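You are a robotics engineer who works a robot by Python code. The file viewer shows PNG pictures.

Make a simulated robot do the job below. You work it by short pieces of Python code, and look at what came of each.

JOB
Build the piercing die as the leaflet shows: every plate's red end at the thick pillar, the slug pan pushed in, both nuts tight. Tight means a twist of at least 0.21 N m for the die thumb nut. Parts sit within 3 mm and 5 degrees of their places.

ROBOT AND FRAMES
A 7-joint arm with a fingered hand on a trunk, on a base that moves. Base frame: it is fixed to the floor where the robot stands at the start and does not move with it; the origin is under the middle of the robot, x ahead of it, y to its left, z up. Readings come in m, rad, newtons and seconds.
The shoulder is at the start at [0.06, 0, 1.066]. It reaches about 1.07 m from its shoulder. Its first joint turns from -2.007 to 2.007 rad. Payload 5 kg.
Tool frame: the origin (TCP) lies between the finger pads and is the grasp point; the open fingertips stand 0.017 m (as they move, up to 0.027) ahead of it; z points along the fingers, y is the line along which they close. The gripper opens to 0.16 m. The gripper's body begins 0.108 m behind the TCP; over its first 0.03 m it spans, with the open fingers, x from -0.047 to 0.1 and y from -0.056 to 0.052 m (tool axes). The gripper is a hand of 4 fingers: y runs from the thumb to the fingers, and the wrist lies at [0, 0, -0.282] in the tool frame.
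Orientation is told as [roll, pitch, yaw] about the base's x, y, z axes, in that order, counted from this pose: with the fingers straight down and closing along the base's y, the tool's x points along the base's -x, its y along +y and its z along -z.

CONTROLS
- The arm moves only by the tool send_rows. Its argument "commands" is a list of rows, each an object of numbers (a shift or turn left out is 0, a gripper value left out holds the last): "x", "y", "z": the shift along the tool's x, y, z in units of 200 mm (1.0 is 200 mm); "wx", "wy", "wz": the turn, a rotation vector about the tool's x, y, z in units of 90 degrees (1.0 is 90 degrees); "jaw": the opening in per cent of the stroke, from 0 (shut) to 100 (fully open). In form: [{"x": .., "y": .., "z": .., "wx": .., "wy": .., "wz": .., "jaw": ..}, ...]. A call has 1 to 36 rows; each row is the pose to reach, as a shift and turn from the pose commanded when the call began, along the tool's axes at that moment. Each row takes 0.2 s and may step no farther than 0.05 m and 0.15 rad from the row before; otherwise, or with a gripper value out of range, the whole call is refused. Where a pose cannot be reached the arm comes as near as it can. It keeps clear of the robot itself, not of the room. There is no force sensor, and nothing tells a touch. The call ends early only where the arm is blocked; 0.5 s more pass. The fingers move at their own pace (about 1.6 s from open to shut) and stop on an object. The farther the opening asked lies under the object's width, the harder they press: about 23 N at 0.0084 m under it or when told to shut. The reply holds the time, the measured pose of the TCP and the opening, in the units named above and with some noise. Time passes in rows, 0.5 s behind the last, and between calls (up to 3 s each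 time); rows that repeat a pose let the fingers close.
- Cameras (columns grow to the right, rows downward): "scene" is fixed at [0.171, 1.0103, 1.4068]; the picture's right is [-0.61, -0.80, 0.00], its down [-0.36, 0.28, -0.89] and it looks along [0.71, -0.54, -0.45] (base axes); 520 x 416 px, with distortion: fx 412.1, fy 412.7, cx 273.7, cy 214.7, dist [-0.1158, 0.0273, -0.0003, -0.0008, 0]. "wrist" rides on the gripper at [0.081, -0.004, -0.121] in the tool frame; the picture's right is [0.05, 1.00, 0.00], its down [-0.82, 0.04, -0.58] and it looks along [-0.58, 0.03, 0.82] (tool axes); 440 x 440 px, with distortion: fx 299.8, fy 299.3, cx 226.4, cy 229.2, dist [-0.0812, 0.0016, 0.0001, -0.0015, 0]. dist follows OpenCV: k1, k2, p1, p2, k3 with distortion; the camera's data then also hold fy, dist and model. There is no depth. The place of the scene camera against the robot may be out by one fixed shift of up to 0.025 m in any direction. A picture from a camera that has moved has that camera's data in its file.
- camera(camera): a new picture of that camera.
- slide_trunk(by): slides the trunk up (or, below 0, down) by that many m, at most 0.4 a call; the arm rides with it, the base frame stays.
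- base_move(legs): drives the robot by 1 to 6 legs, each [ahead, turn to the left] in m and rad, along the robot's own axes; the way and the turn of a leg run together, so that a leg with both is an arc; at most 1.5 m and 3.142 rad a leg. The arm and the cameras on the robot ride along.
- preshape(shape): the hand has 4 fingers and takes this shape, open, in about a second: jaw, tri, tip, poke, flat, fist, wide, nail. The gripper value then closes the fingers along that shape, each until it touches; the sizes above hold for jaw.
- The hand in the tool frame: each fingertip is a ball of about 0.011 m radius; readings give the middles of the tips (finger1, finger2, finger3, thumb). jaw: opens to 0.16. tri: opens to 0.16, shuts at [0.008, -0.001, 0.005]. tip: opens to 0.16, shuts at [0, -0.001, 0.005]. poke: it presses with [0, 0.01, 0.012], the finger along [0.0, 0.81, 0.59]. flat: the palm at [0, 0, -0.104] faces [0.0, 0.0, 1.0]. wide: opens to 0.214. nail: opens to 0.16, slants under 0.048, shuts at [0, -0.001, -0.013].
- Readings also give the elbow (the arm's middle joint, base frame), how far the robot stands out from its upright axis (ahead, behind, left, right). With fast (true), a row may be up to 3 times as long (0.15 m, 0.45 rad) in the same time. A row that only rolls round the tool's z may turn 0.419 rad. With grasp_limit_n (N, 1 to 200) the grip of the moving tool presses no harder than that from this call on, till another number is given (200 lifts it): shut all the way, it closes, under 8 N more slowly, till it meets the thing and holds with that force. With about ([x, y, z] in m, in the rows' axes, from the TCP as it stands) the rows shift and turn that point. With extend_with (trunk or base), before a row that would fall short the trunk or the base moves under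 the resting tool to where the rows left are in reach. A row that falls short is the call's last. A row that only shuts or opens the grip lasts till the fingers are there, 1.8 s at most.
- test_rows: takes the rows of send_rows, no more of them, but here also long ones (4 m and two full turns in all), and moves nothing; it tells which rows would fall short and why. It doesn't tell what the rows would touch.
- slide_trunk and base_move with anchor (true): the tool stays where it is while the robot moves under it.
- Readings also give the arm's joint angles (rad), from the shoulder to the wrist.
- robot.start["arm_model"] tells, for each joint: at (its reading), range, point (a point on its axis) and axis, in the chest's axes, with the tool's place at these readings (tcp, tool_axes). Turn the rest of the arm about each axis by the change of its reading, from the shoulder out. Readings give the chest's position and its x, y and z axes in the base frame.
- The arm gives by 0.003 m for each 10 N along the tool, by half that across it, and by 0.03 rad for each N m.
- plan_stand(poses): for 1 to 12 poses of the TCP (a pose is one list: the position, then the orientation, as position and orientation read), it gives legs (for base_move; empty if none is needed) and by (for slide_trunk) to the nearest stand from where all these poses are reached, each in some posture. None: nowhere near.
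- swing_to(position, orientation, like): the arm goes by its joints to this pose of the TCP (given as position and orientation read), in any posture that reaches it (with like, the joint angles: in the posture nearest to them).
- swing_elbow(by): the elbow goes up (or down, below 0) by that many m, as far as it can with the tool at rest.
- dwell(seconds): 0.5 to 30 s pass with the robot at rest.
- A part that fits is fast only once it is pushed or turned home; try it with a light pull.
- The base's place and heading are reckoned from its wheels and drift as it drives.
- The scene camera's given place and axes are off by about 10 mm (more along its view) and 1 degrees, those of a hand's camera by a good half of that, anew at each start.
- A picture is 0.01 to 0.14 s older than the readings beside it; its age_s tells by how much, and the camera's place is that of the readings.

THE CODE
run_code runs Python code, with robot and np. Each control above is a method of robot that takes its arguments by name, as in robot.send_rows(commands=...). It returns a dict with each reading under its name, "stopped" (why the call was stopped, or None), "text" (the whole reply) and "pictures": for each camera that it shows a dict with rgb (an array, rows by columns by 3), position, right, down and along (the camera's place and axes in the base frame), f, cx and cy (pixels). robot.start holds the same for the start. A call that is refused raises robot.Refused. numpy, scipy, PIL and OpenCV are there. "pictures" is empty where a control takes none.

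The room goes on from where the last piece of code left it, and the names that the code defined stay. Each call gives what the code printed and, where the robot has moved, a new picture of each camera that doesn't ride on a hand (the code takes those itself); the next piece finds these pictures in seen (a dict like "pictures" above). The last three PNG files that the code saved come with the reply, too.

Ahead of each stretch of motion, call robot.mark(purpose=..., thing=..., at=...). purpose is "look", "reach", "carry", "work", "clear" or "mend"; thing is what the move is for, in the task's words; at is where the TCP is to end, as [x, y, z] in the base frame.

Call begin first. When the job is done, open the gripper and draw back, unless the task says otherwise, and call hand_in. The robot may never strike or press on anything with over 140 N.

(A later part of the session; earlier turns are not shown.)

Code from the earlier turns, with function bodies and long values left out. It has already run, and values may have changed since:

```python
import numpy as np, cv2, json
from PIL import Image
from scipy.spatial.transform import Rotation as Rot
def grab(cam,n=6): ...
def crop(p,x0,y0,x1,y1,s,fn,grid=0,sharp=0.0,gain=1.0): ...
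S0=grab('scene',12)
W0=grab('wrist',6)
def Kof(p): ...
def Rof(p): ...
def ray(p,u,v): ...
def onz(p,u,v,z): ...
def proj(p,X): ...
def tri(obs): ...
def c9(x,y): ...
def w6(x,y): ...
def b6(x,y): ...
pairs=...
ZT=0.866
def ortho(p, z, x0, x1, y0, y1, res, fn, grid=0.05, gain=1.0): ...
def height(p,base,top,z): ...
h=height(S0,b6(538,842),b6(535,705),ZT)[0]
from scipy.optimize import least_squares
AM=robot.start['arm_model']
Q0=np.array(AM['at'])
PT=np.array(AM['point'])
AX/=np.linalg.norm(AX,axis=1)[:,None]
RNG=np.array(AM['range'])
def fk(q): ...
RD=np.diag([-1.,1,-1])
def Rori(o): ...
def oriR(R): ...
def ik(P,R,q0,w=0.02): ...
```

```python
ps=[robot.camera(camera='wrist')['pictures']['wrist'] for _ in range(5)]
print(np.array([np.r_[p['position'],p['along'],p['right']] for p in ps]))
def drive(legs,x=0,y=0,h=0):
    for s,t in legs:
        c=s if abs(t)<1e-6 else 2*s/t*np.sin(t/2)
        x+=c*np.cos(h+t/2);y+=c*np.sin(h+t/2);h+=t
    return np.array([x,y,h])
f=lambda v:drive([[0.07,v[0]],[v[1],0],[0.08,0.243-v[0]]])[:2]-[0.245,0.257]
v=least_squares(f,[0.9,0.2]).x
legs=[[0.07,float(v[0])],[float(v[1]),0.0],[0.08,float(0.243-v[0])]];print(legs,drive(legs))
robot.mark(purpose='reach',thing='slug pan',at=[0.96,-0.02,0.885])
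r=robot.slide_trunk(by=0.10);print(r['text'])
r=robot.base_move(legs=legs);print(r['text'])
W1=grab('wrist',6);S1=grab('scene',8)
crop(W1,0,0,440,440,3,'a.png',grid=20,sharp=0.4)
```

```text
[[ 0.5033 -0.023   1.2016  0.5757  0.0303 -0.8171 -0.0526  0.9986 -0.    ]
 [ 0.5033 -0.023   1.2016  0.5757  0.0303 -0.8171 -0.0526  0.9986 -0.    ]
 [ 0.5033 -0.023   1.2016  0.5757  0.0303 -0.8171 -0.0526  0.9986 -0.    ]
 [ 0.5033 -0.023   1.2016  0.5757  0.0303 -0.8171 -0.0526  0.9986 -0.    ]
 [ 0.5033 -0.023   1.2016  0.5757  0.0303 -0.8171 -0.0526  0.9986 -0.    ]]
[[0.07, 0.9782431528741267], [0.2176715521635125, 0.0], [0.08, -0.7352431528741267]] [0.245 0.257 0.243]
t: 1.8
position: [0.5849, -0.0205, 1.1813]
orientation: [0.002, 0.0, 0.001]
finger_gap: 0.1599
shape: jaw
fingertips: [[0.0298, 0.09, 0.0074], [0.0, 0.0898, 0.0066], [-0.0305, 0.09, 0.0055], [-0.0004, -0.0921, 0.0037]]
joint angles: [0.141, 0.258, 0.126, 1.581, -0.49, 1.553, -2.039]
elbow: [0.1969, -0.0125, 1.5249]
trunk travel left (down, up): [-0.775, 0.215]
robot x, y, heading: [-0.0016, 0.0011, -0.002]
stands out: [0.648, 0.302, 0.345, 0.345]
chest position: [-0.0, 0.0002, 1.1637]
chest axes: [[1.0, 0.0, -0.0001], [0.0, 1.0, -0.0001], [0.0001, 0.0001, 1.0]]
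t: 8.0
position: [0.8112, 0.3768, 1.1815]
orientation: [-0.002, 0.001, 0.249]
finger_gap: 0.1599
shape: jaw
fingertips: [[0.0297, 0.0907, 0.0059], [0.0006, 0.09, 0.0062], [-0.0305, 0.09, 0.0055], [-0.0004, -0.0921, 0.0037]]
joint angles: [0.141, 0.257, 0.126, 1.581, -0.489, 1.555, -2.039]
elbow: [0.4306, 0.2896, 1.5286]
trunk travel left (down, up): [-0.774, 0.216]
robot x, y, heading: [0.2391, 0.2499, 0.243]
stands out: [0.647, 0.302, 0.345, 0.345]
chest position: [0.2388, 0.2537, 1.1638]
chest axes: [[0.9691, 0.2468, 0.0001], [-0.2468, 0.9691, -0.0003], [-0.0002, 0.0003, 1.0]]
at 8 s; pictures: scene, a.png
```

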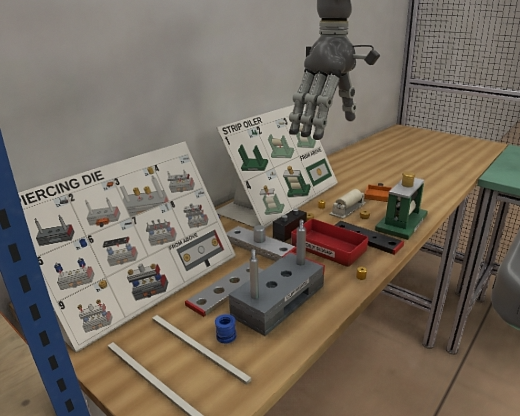

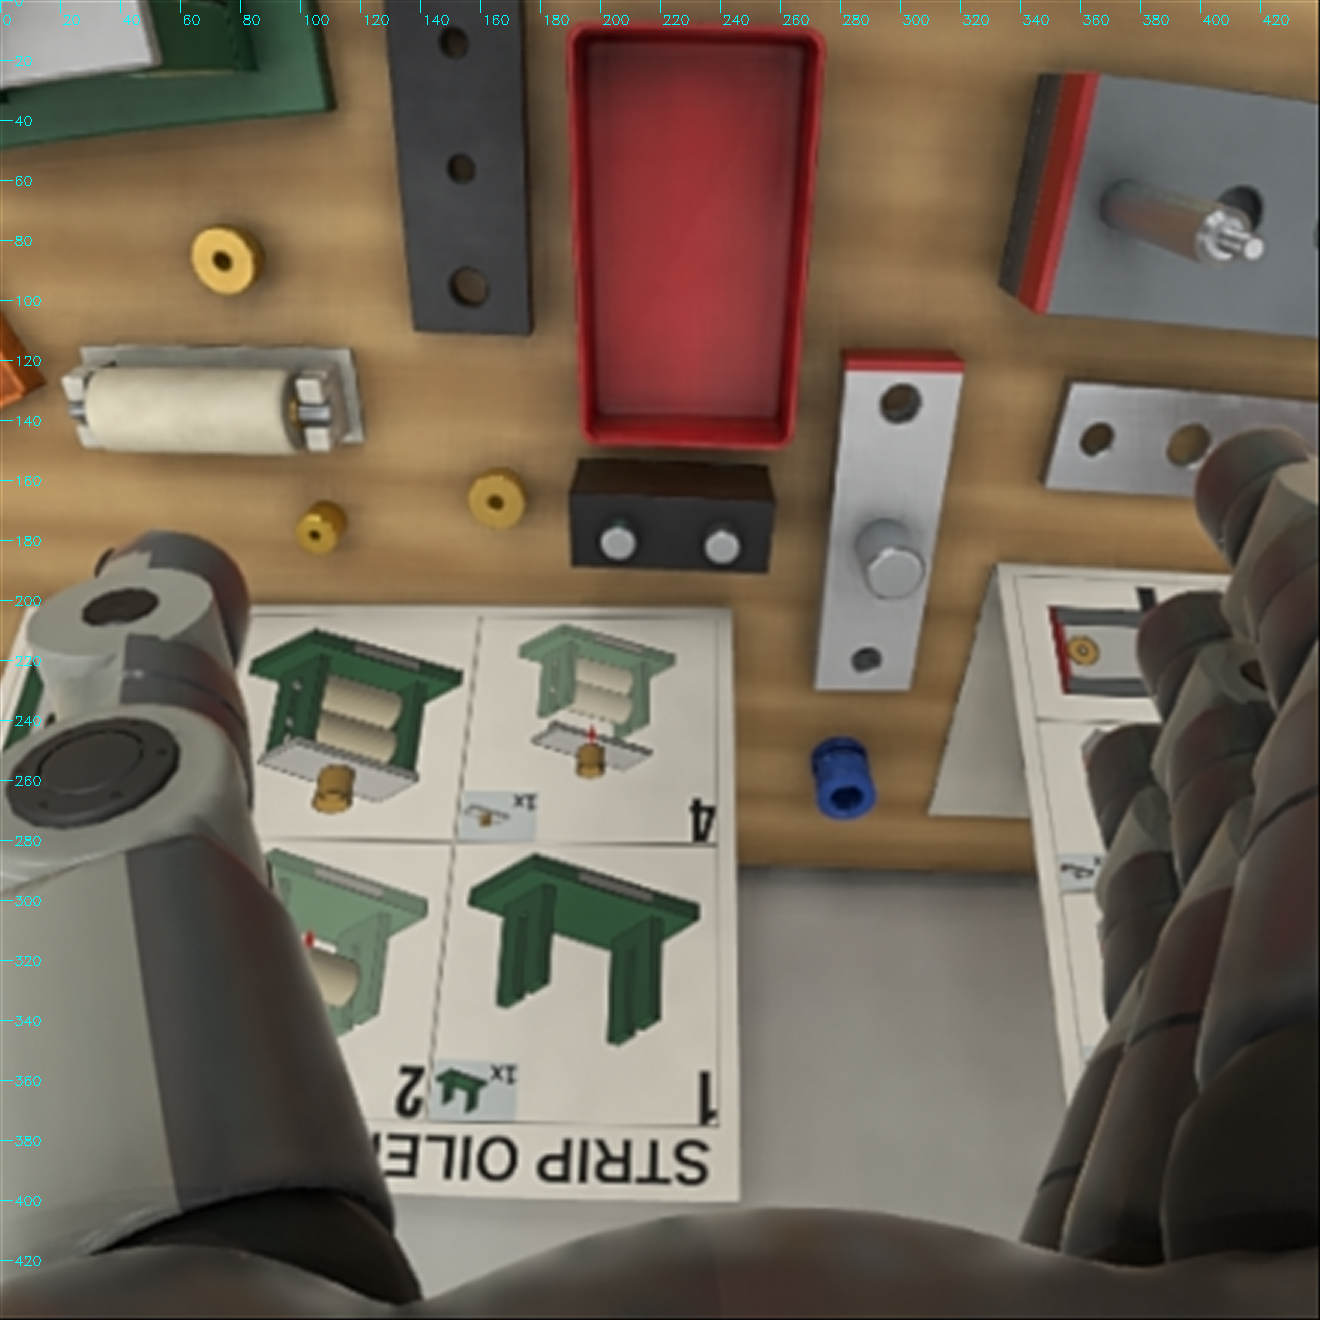

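```python
LAST=r
def camtool(p,r):
    R=Rori(r['orientation']);return R.T@(p['position']-np.array(r['position'])),(R.T@Rof(p).T).T
print(camtool(W0,robot.start));print(camtool(W1,r))
print(W1['position'],W1['along'],W1['right'])
def w3(x,y): return (x/3,y/3)
pairs={'nut1 top':(c9(672,462),w3(222,261)),'button2 top':(c9(281,365),w3(314,535)),'nut2 top':(c9(172,495),w3(495,502)),
'black hole small1':(c9(757,692),w3(453,42)),'black hole 2':(c9(610,640),w3(460,168)),'black hole3':(c9(465,593),w3(469,287)),
'top hole red':(b6(648,323),w3(900,402)),'top hole far':(b6(372,220),w3(866,659)),'shank':(b6(505,192),w3(895,572)),
'punch L':(b6(655,126),w3(722,547)),'punch R':(b6(722,88),w3(617,543)),'pillarR tip':(b6(757,148),w3(1253,247)),
'leaf BR':((10+1350/6,135+718/6),w3(998,566)),'oil leaf BL':(b6(528,188),w3(732,611)),'oil leaf TL':((652/3,380/3),w3(740,1200)),
'strip hole':(b6(355,508),w3(1189,444)),'oiler base':(c9(762,600),w3(335,108))}
for k,(a,b) in pairs.items():
    X,e=tri([(S1,*a),(W1,*b)]);print(k,X,e)
ortho(W1,ZT+0.01,0.65,1.2,0.05,0.75,0.0005,'a.png')
crop(S1,270,0,400,150,8,'b.png',grid=20,sharp=0.5)
```

```text
(array([ 0.083 , -0.0029, -0.1208]), array([[ 0.0516,  0.9987,  0.002 ],
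       [-0.816 ,  0.0433, -0.5765],
       [-0.5758,  0.0281,  0.8171]]))
(array([ 0.0819, -0.0021, -0.1215]), array([[ 0.0512,  0.9987, -0.002 ],
       [-0.8157,  0.0407, -0.5771],
       [-0.5762,  0.0311,  0.8167]]))
[0.7324 0.3548 1.3031] [ 0.5504  0.1704 -0.8173] [-0.2957  0.9553  0.    ]
nut1 top [0.8479 0.178  0.8861] [[-2.6, -0.2], [-3.4, -5.2]]
button2 top [0.9675 0.2333 0.8928] [[-1.9, -0.7], [-1.7, -3.7]]
nut2 top [0.926  0.3177 0.888 ] [[-1.9, -0.8], [-1.5, -3.7]]
black hole small1 [0.7401 0.2614 0.8808] [[-2.5, -0.0], [-2.7, -5.4]]
black hole 2 [0.7849 0.2734 0.8825] [[-2.2, -0.2], [-2.3, -4.6]]
black hole3 [0.831  0.2861 0.883 ] [[-2.1, -0.4], [-2.0, -4.3]]
top hole red [0.8225 0.4887 0.8916] [[-0.9, -0.4], [-0.5, -1.7]]
top hole far [0.9577 0.5307 0.8927] [[-0.8, -0.6], [-0.4, -1.5]]
shank [0.8894 0.5089 0.9283] [[-0.7, -0.4], [-0.4, -1.3]]
punch L [0.8993 0.4258 0.9291] [[-1.3, -0.8], [-0.8, -2.7]]
punch R [0.9115 0.3791 0.9284] [[-1.5, -0.8], [-1.0, -3.0]]
pillarR tip [0.717  0.5265 1.0252] [[-0.5, -0.2], [-0.3, -1.2]]
leaf BR [0.8901 0.581  0.8772] [[-0.9, -0.7], [-0.4, -1.6]]
oil leaf BL [0.9546 0.4522 0.884 ] [[-1.1, -0.7], [-0.6, -2.1]]
oil leaf TL [1.0908 0.4924 1.129 ] [[-0.1, -0.1], [-0.0, -0.3]]
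strip hole [0.7989 0.6399 0.8816] [[-0.5, -0.3], [-0.2, -0.8]]
oiler base [0.7759 0.2182 0.8806] [[-2.7, 0.0], [-3.3, -5.7]]
at 8 s; pictures: a.png, b.png
```

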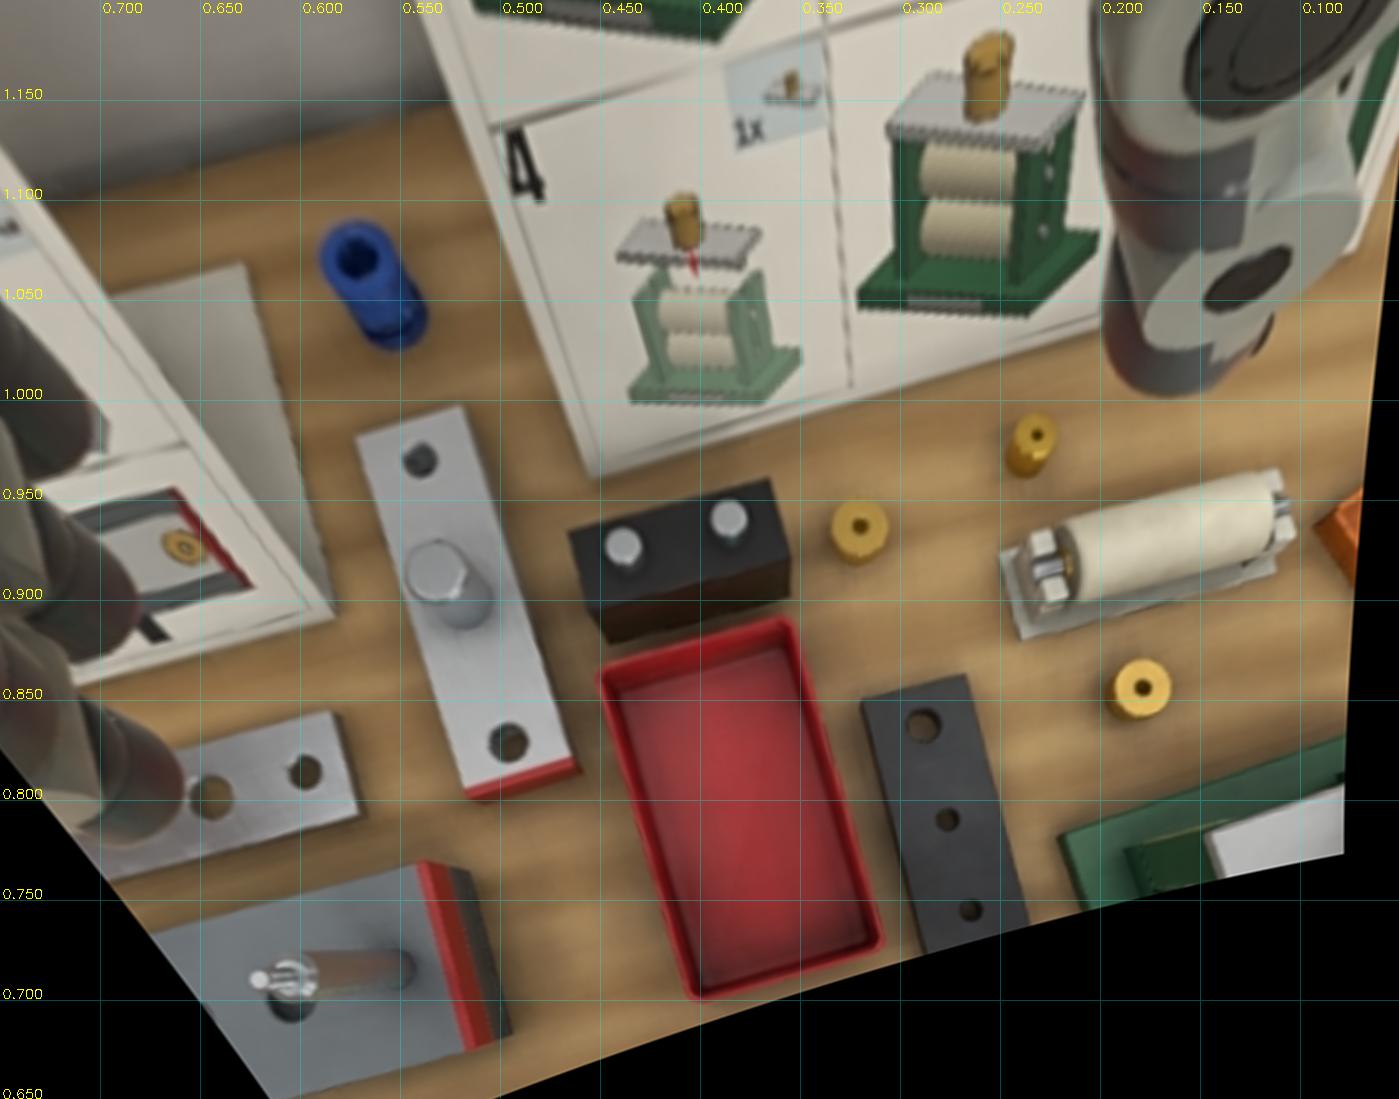

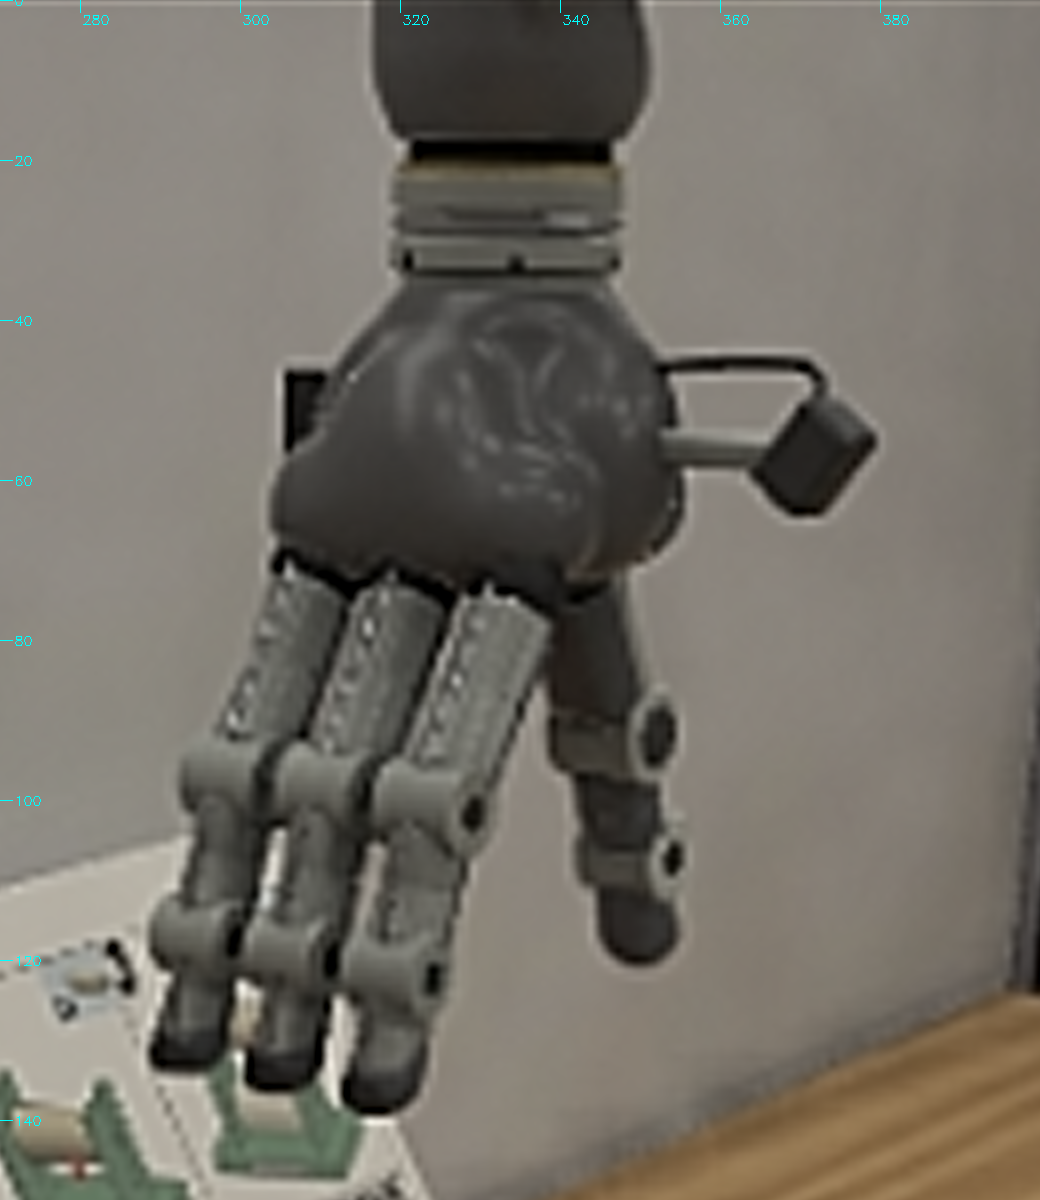

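```python
robot.mark(purpose='reach',thing='slug pan',at=[0.965,-0.02,0.885])
r=robot.preshape(shape='tip');print(r['text'])
W2=grab('wrist',4);S2=grab('scene',4)
print(camtool(W2,r),W2['position'],W2['along'])
crop(W2,0,0,440,440,2.5,'a.png',grid=20,sharp=0.4)
crop(S2,250,0,400,150,7,'b.png',grid=20,sharp=0.5)
```

```text
t: 8.8
position: [0.8114, 0.3771, 1.1814]
orientation: [-0.002, 0.001, 0.249]
finger_gap: 0.1599
shape: tip
fingertips: [[0.03, 0.1214, -0.012], [0.0006, 0.09, 0.0062], [-0.0296, 0.1223, -0.0119], [-0.0001, -0.0926, 0.0046]]
joint angles: [0.141, 0.258, 0.126, 1.581, -0.49, 1.555, -2.04]
elbow: [0.4306, 0.2896, 1.5286]
trunk travel left (down, up): [-0.774, 0.216]
robot x, y, heading: [0.2391, 0.2499, 0.245]
stands out: [0.648, 0.302, 0.345, 0.345]
chest position: [0.239, 0.2535, 1.1638]
chest axes: [[0.9688, 0.2479, -0.0001], [-0.2479, 0.9688, 0.0], [0.0001, 0.0, 1.0]]
(array([ 0.0819, -0.0022, -0.1215]), array([[ 0.0525,  0.9986, -0.0018],
       [-0.8157,  0.0418, -0.577 ],
       [-0.5761,  0.0318,  0.8167]])) [0.7326 0.355  1.303 ] [ 0.5501  0.171  -0.8173]
at 9 s; pictures: scene, a.png, b.png
```

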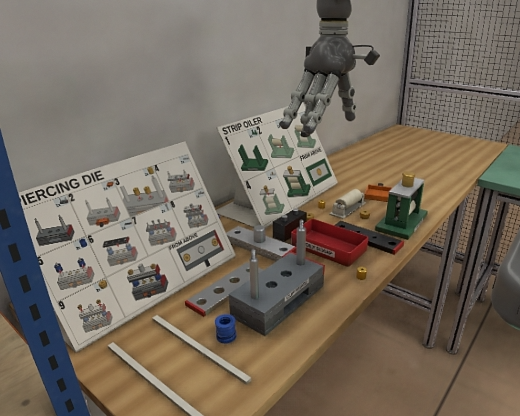

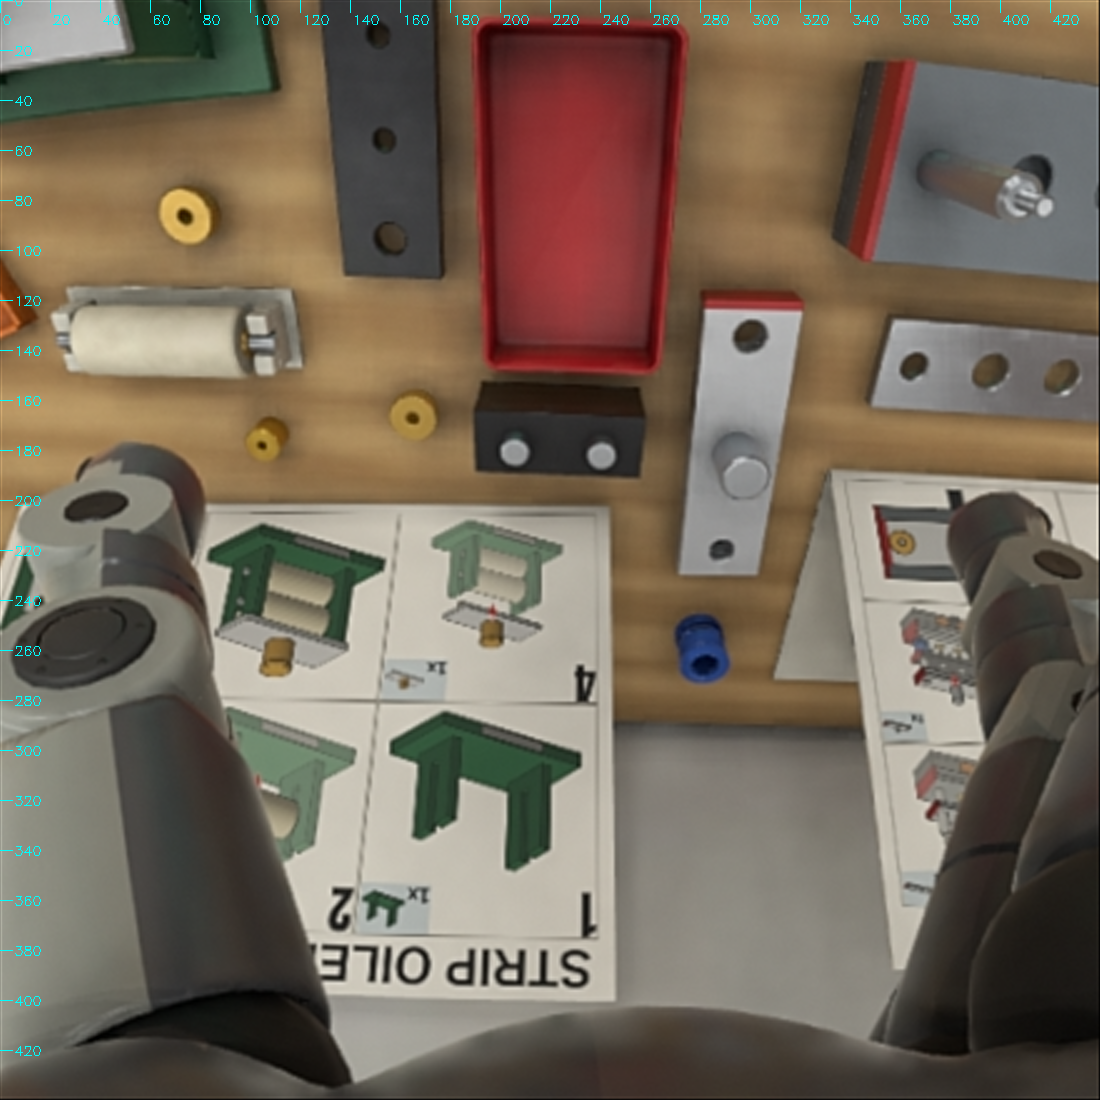

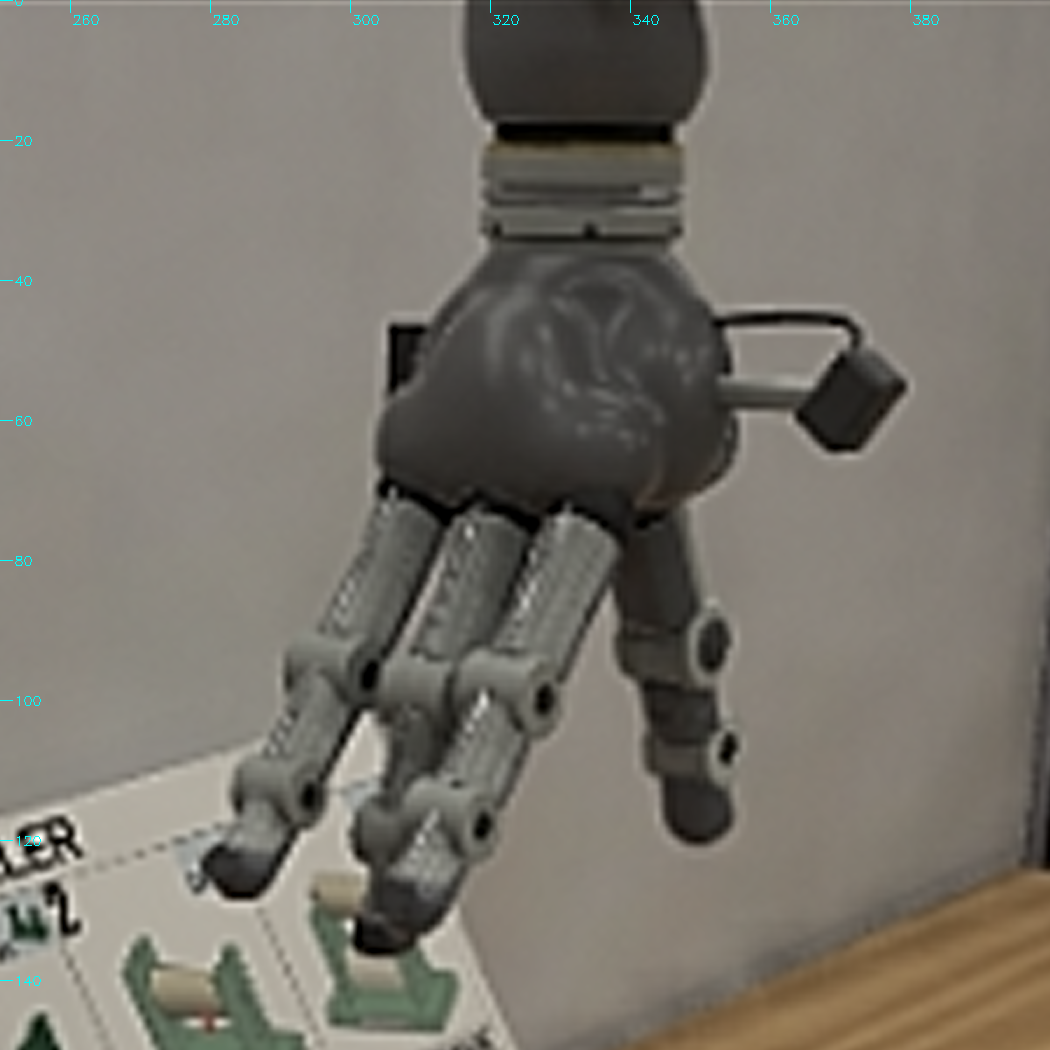

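```python
from scipy.spatial.transform import Slerp
# camera in tool (as given)
RTC=(RD.T@Rof(W0).T)   # columns: cam axes in tool
TTC=np.array([0.0822,-0.0026,-0.1212])
def toolpose(p):
    R=Rof(p).T@RTC.T; return p['position']-R@TTC,R
def now():
    return toolpose(robot.camera(camera='wrist')['pictures']['wrist'])
def Ryaw(yaw,pitch=0,roll=0):
    # deg; pitch>0: fingers lean toward the heading 'yaw' (away from the camera); roll>0 lifts the finger side
    return Rot.from_euler('z',yaw,degrees=True).as_matrix()@Rot.from_euler('y',-pitch,degrees=True).as_matrix()@Rot.from_euler('x',roll,degrees=True).as_matrix()@RD
P,R=toolpose(W2);print(P,oriR(R))
CMD={'P':P.copy(),'R':Ryaw(np.degrees(oriR(R)[2])),'ypr':np.array([np.degrees(oriR(R)[2]),0,0]),'jaw':100.}
LOG=[]
def mkrows(poses):
    rows=[]
    for P,ypr,j in poses:
        d=CMD['R'].T@(P-CMD['P'])/0.2; w=Rot.from_matrix(CMD['R'].T@Ryaw(*ypr)).as_rotvec()/(np.pi/2)
        row=dict(x=d[0],y=d[1],z=d[2],wx=w[0],wy=w[1],wz=w[2]); 
        if j is not None: row['jaw']=j
        rows.append({k:round(float(v),6) for k,v in row.items()})
    return rows
def plan(wps,v=0.04,w=0.14,blend=0.02,ease=True,minrows=1):
    """wps: list of (P,ypr,jaw) ; returns sampled poses along a corner-rounded path"""
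    pts=[np.r_[CMD['P'],CMD['ypr'],CMD['jaw']]]
    for P,ypr,j in wps:
        ypr=pts[-1][3:6] if ypr is None else np.r_[ypr,0,0][:3]
        pts.append(np.r_[P,ypr,pts[-1][6] if j is None else j])
    pts=np.array(pts,float)
    dense=[pts[0]]
    def seg(a,b,n=200): return [a+(b-a)*t for t in np.linspace(0,1,n+1)[1:]]
    cur=pts[0]
    for i in range(1,len(pts)):
        if i<len(pts)-1 and blend>0:
            la=np.linalg.norm(pts[i,:3]-pts[i-1,:3]);lb=np.linalg.norm(pts[i+1,:3]-pts[i,:3])
            a=pts[i]+(pts[i-1]-pts[i])*min(0.45,blend/max(la,1e-9));b=pts[i]+(pts[i+1]-pts[i])*min(0.45,blend/max(lb,1e-9))
            dense+=seg(cur,a);dense+=[(1-t)**2*a+2*t*(1-t)*pts[i]+t*t*b for t in np.linspace(0,1,61)[1:]];cur=b
        else: dense+=seg(cur,pts[i]);cur=pts[i]
    dense=np.array(dense)
    Rs=Rot.from_matrix(np.array([Ryaw(*d[3:6]) for d in dense]))
    da=(Rs[:-1].inv()*Rs[1:]).magnitude();dp=np.linalg.norm(np.diff(dense[:,:3],axis=0),axis=1)
    c=np.r_[0,np.cumsum(np.maximum(dp/v,da/w)+1e-9)];T=c[-1]
    if ease and T>2.5:
        n=int(np.ceil(T+1.1));sp=np.ones(n);sp[0]=0.55;sp[-1]=0.35
    else:
        n=max(minrows,int(np.ceil(T-1e-6)));sp=np.ones(n)
    s=np.cumsum(sp)/sp.sum()*T
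    out=np.stack([np.interp(s,c,dense[:,k]) for k in range(7)],1)
    return [(o[:3],o[3:6],float(np.clip(o[6],0,100))) for o in out]
def send(poses,quiet=False,**kw):
    global LAST
    while poses:
        part,poses=poses[:36],poses[36:]
        r=robot.send_rows(commands=mkrows(part),**kw);LAST=r
        P,ypr,j=part[-1];CMD.update(P=np.array(P,float),ypr=np.array(ypr,float),R=Ryaw(*ypr))
        if j is not None: CMD['jaw']=j
        if r['stopped']: print('STOPPED',r['text']);break
    Pm,Rm=now();LOG.append((CMD['P'].copy(),CMD['ypr'].copy(),Pm,Rm,{k:v for k,v in r.items() if k!='pictures'}))
    if not quiet:
        print('t',r['t'],'cmd',CMD['P'],CMD['ypr'],'| err mm',np.round((Pm-CMD['P'])*1000,1),'rot mrad',np.round(Rot.from_matrix(Rm@CMD['R'].T).as_rotvec()*1000,1),'gap',r['finger_gap'])
        print('   q',r['joint angles'],'tips',r['fingertips'],'read-cam',np.round((np.array(r['position'])-Pm)*1000,1))
    return r
def go(wps,v=0.04,w=0.14,blend=0.02,ease=True,minrows=1,quiet=False,**kw):
    return send(plan(wps,v,w,blend,ease,minrows),quiet,**kw)
def test(wps):
    poses=plan(wps,0.12,0.45)
    print(robot.test_rows(commands=mkrows(poses))['text'])
test([([0.86,0.20,1.15],[-80],None),([0.93,0.06,1.10],[-165],None),([0.965,-0.02,1.0],[-238],None),([0.965,-0.02,0.885],[-238],None)])
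```

```text
[0.8116 0.3777 1.1818] [-0.0001  0.0005  0.2489]
would fall short: row 8, 9, 10, 11, 12 (row 8: joint 7 at its end (1 is at the shoulder); short by 0.017 m and 2.217 rad; another posture of the arm reaches the last pose; with extend_with the robot looks for a place from which the rows are in reach)
fingertips at the last pose, as now bent (base frame): [[0.877, -0.11, 0.897], [0.888, -0.067, 0.879], [0.845, -0.059, 0.897], [1.044, 0.03, 0.881]]
at 9 s; pictures: scene
```

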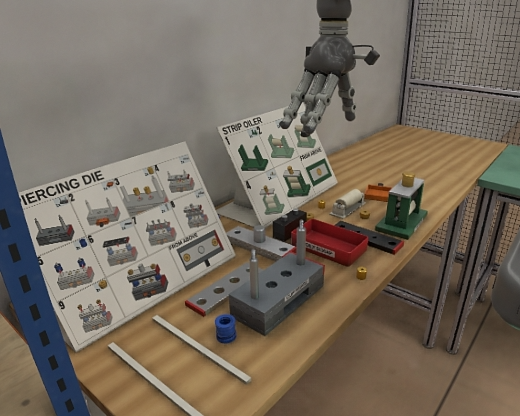

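```python
def mkrows(poses):
    rows=[];prev=np.zeros(3)
    for P,ypr,j in poses:
        d=CMD['R'].T@(P-CMD['P'])/0.2; w=Rot.from_matrix(CMD['R'].T@Ryaw(*ypr)).as_rotvec()
        a=np.linalg.norm(w)
        if a>1e-6:
            w2=w*(a-2*np.pi)/a
            if np.linalg.norm(w2-prev)<np.linalg.norm(w-prev): w=w2
        prev=w;w=w/(np.pi/2)
        row=dict(x=d[0],y=d[1],z=d[2],wx=w[0],wy=w[1],wz=w[2]); 
        if j is not None: row['jaw']=j
        rows.append({k:round(float(v),6) for k,v in row.items()})
    return rows
test([([0.86,0.20,1.15],[-80],None),([0.93,0.06,1.10],[-165],None),([0.965,-0.02,1.0],[-238],None),([0.965,-0.02,0.885],[-238],None)])
BASE=np.array([0.239,0.2535,1.1638]);HD=0.2495
def ikw(P,ypr,q0,base=None):
    Rb=Rot.from_euler('z',HD).as_matrix();b=BASE if base is None else base
    return ik(Rb.T@(np.array(P)-b),Rb.T@Ryaw(*ypr),q0)
q=np.array(LAST['joint angles'])
for P,y in [([0.8116,0.3777,1.18],14),([0.86,0.20,1.15],-80),([0.93,0.06,1.10],-165),([0.965,-0.02,1.0],-238),([0.965,-0.02,0.885],-238)]:
    q,e=ikw(P,[y],q);print(q,e)
```

```text
every row is in reach
fingertips at the last pose, as now bent (base frame): [[0.877, -0.11, 0.897], [0.888, -0.067, 0.879], [0.845, -0.059, 0.897], [1.044, 0.03, 0.881]]
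[ 0.1434  0.2586  0.126   1.5828 -0.4892  1.5508 -2.0343] 4.4004613508943555e-12
[ 0.4651  0.3803  0.126   1.4895 -0.4909  1.5156 -0.701 ] 1.4874754568309524e-15
[ 0.6387  0.6875  0.126   1.131  -0.5513  1.5838  0.5681] 1.6279206936458596e-15
[ 0.7126  0.96    0.126   0.899  -0.5561  1.5323  1.774 ] 6.011809035161539e-11
[ 0.7157  1.0829  0.126   0.9666 -0.4865  1.2943  1.8718] 2.542490286527005e-11
at 9 s; pictures: scene
```

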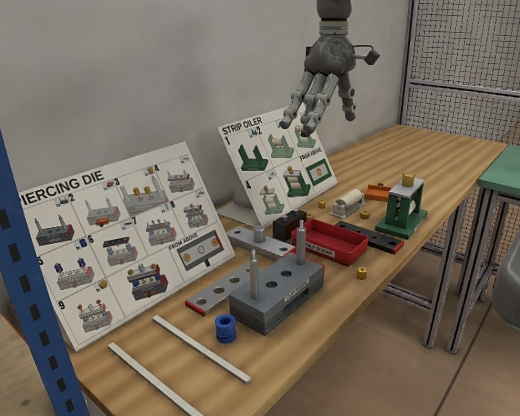

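```python
robot.mark(purpose='reach',thing='slug pan',at=[0.965,-0.02,0.885])
go([([0.845,0.29,1.15],[-76],None)])
W3=grab('wrist',4);S3=grab('scene',3)
go([([0.92,0.15,1.11],[-175],None)])
W4=grab('wrist',4);S4=grab('scene',3)
go([([0.965,-0.02,1.02],[-238],None)])
W5=grab('wrist',4);S5=grab('scene',3)
crop(W3,0,0,440,440,3,'a.png',grid=20,sharp=0.4)
crop(W4,0,0,440,440,3,'b.png',grid=20,sharp=0.4)
crop(W5,0,0,440,440,3,'c.png',grid=20,sharp=0.4)
```

```text
t 11.8 cmd [0.845 0.29  1.15 ] [-76.   0.   0.] | err mm [-3.4 -0.5 -0.3] rot mrad [-0.8  5.5  2.8] gap 0.1599
   q [0.105, 0.333, -0.131, 1.557, -0.387, 1.496, -0.675] tips [[0.0297, 0.1249, -0.0151], [0.0006, 0.09, 0.0062], [-0.0304, 0.1252, -0.0153], [-0.0001, -0.0926, 0.0046]] read-cam [1.6 2.9 0.7]
t 15.0 cmd [0.92 0.15 1.11] [-175.    0.    0.] | err mm [-2.7  3.1 -1.3] rot mrad [2.1 5.1 2.2] gap 0.1599
   q [0.138, 0.625, -0.482, 1.272, -0.176, 1.567, 0.654] tips [[0.0297, 0.1249, -0.0151], [0.0006, 0.09, 0.0062], [-0.0304, 0.1252, -0.0153], [-0.0001, -0.0926, 0.0046]] read-cam [ 3.6 -2.6  2.9]
t 17.4 cmd [ 0.965 -0.02   1.02 ] [-238.    0.    0.] | err mm [-1.1  3.8 -3.2] rot mrad [0.6 0.8 3.2] gap 0.1599
   q [0.38, 1.025, -0.679, 0.88, 0.075, 1.663, 1.435] tips [[0.0297, 0.1249, -0.0151], [0.0006, 0.09, 0.0062], [-0.0304, 0.1252, -0.0153], [-0.0001, -0.0926, 0.0046]] read-cam [ 1.4 -3.1  2.2]
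at 17 s; pictures: scene, a.png, b.png, c.png
```

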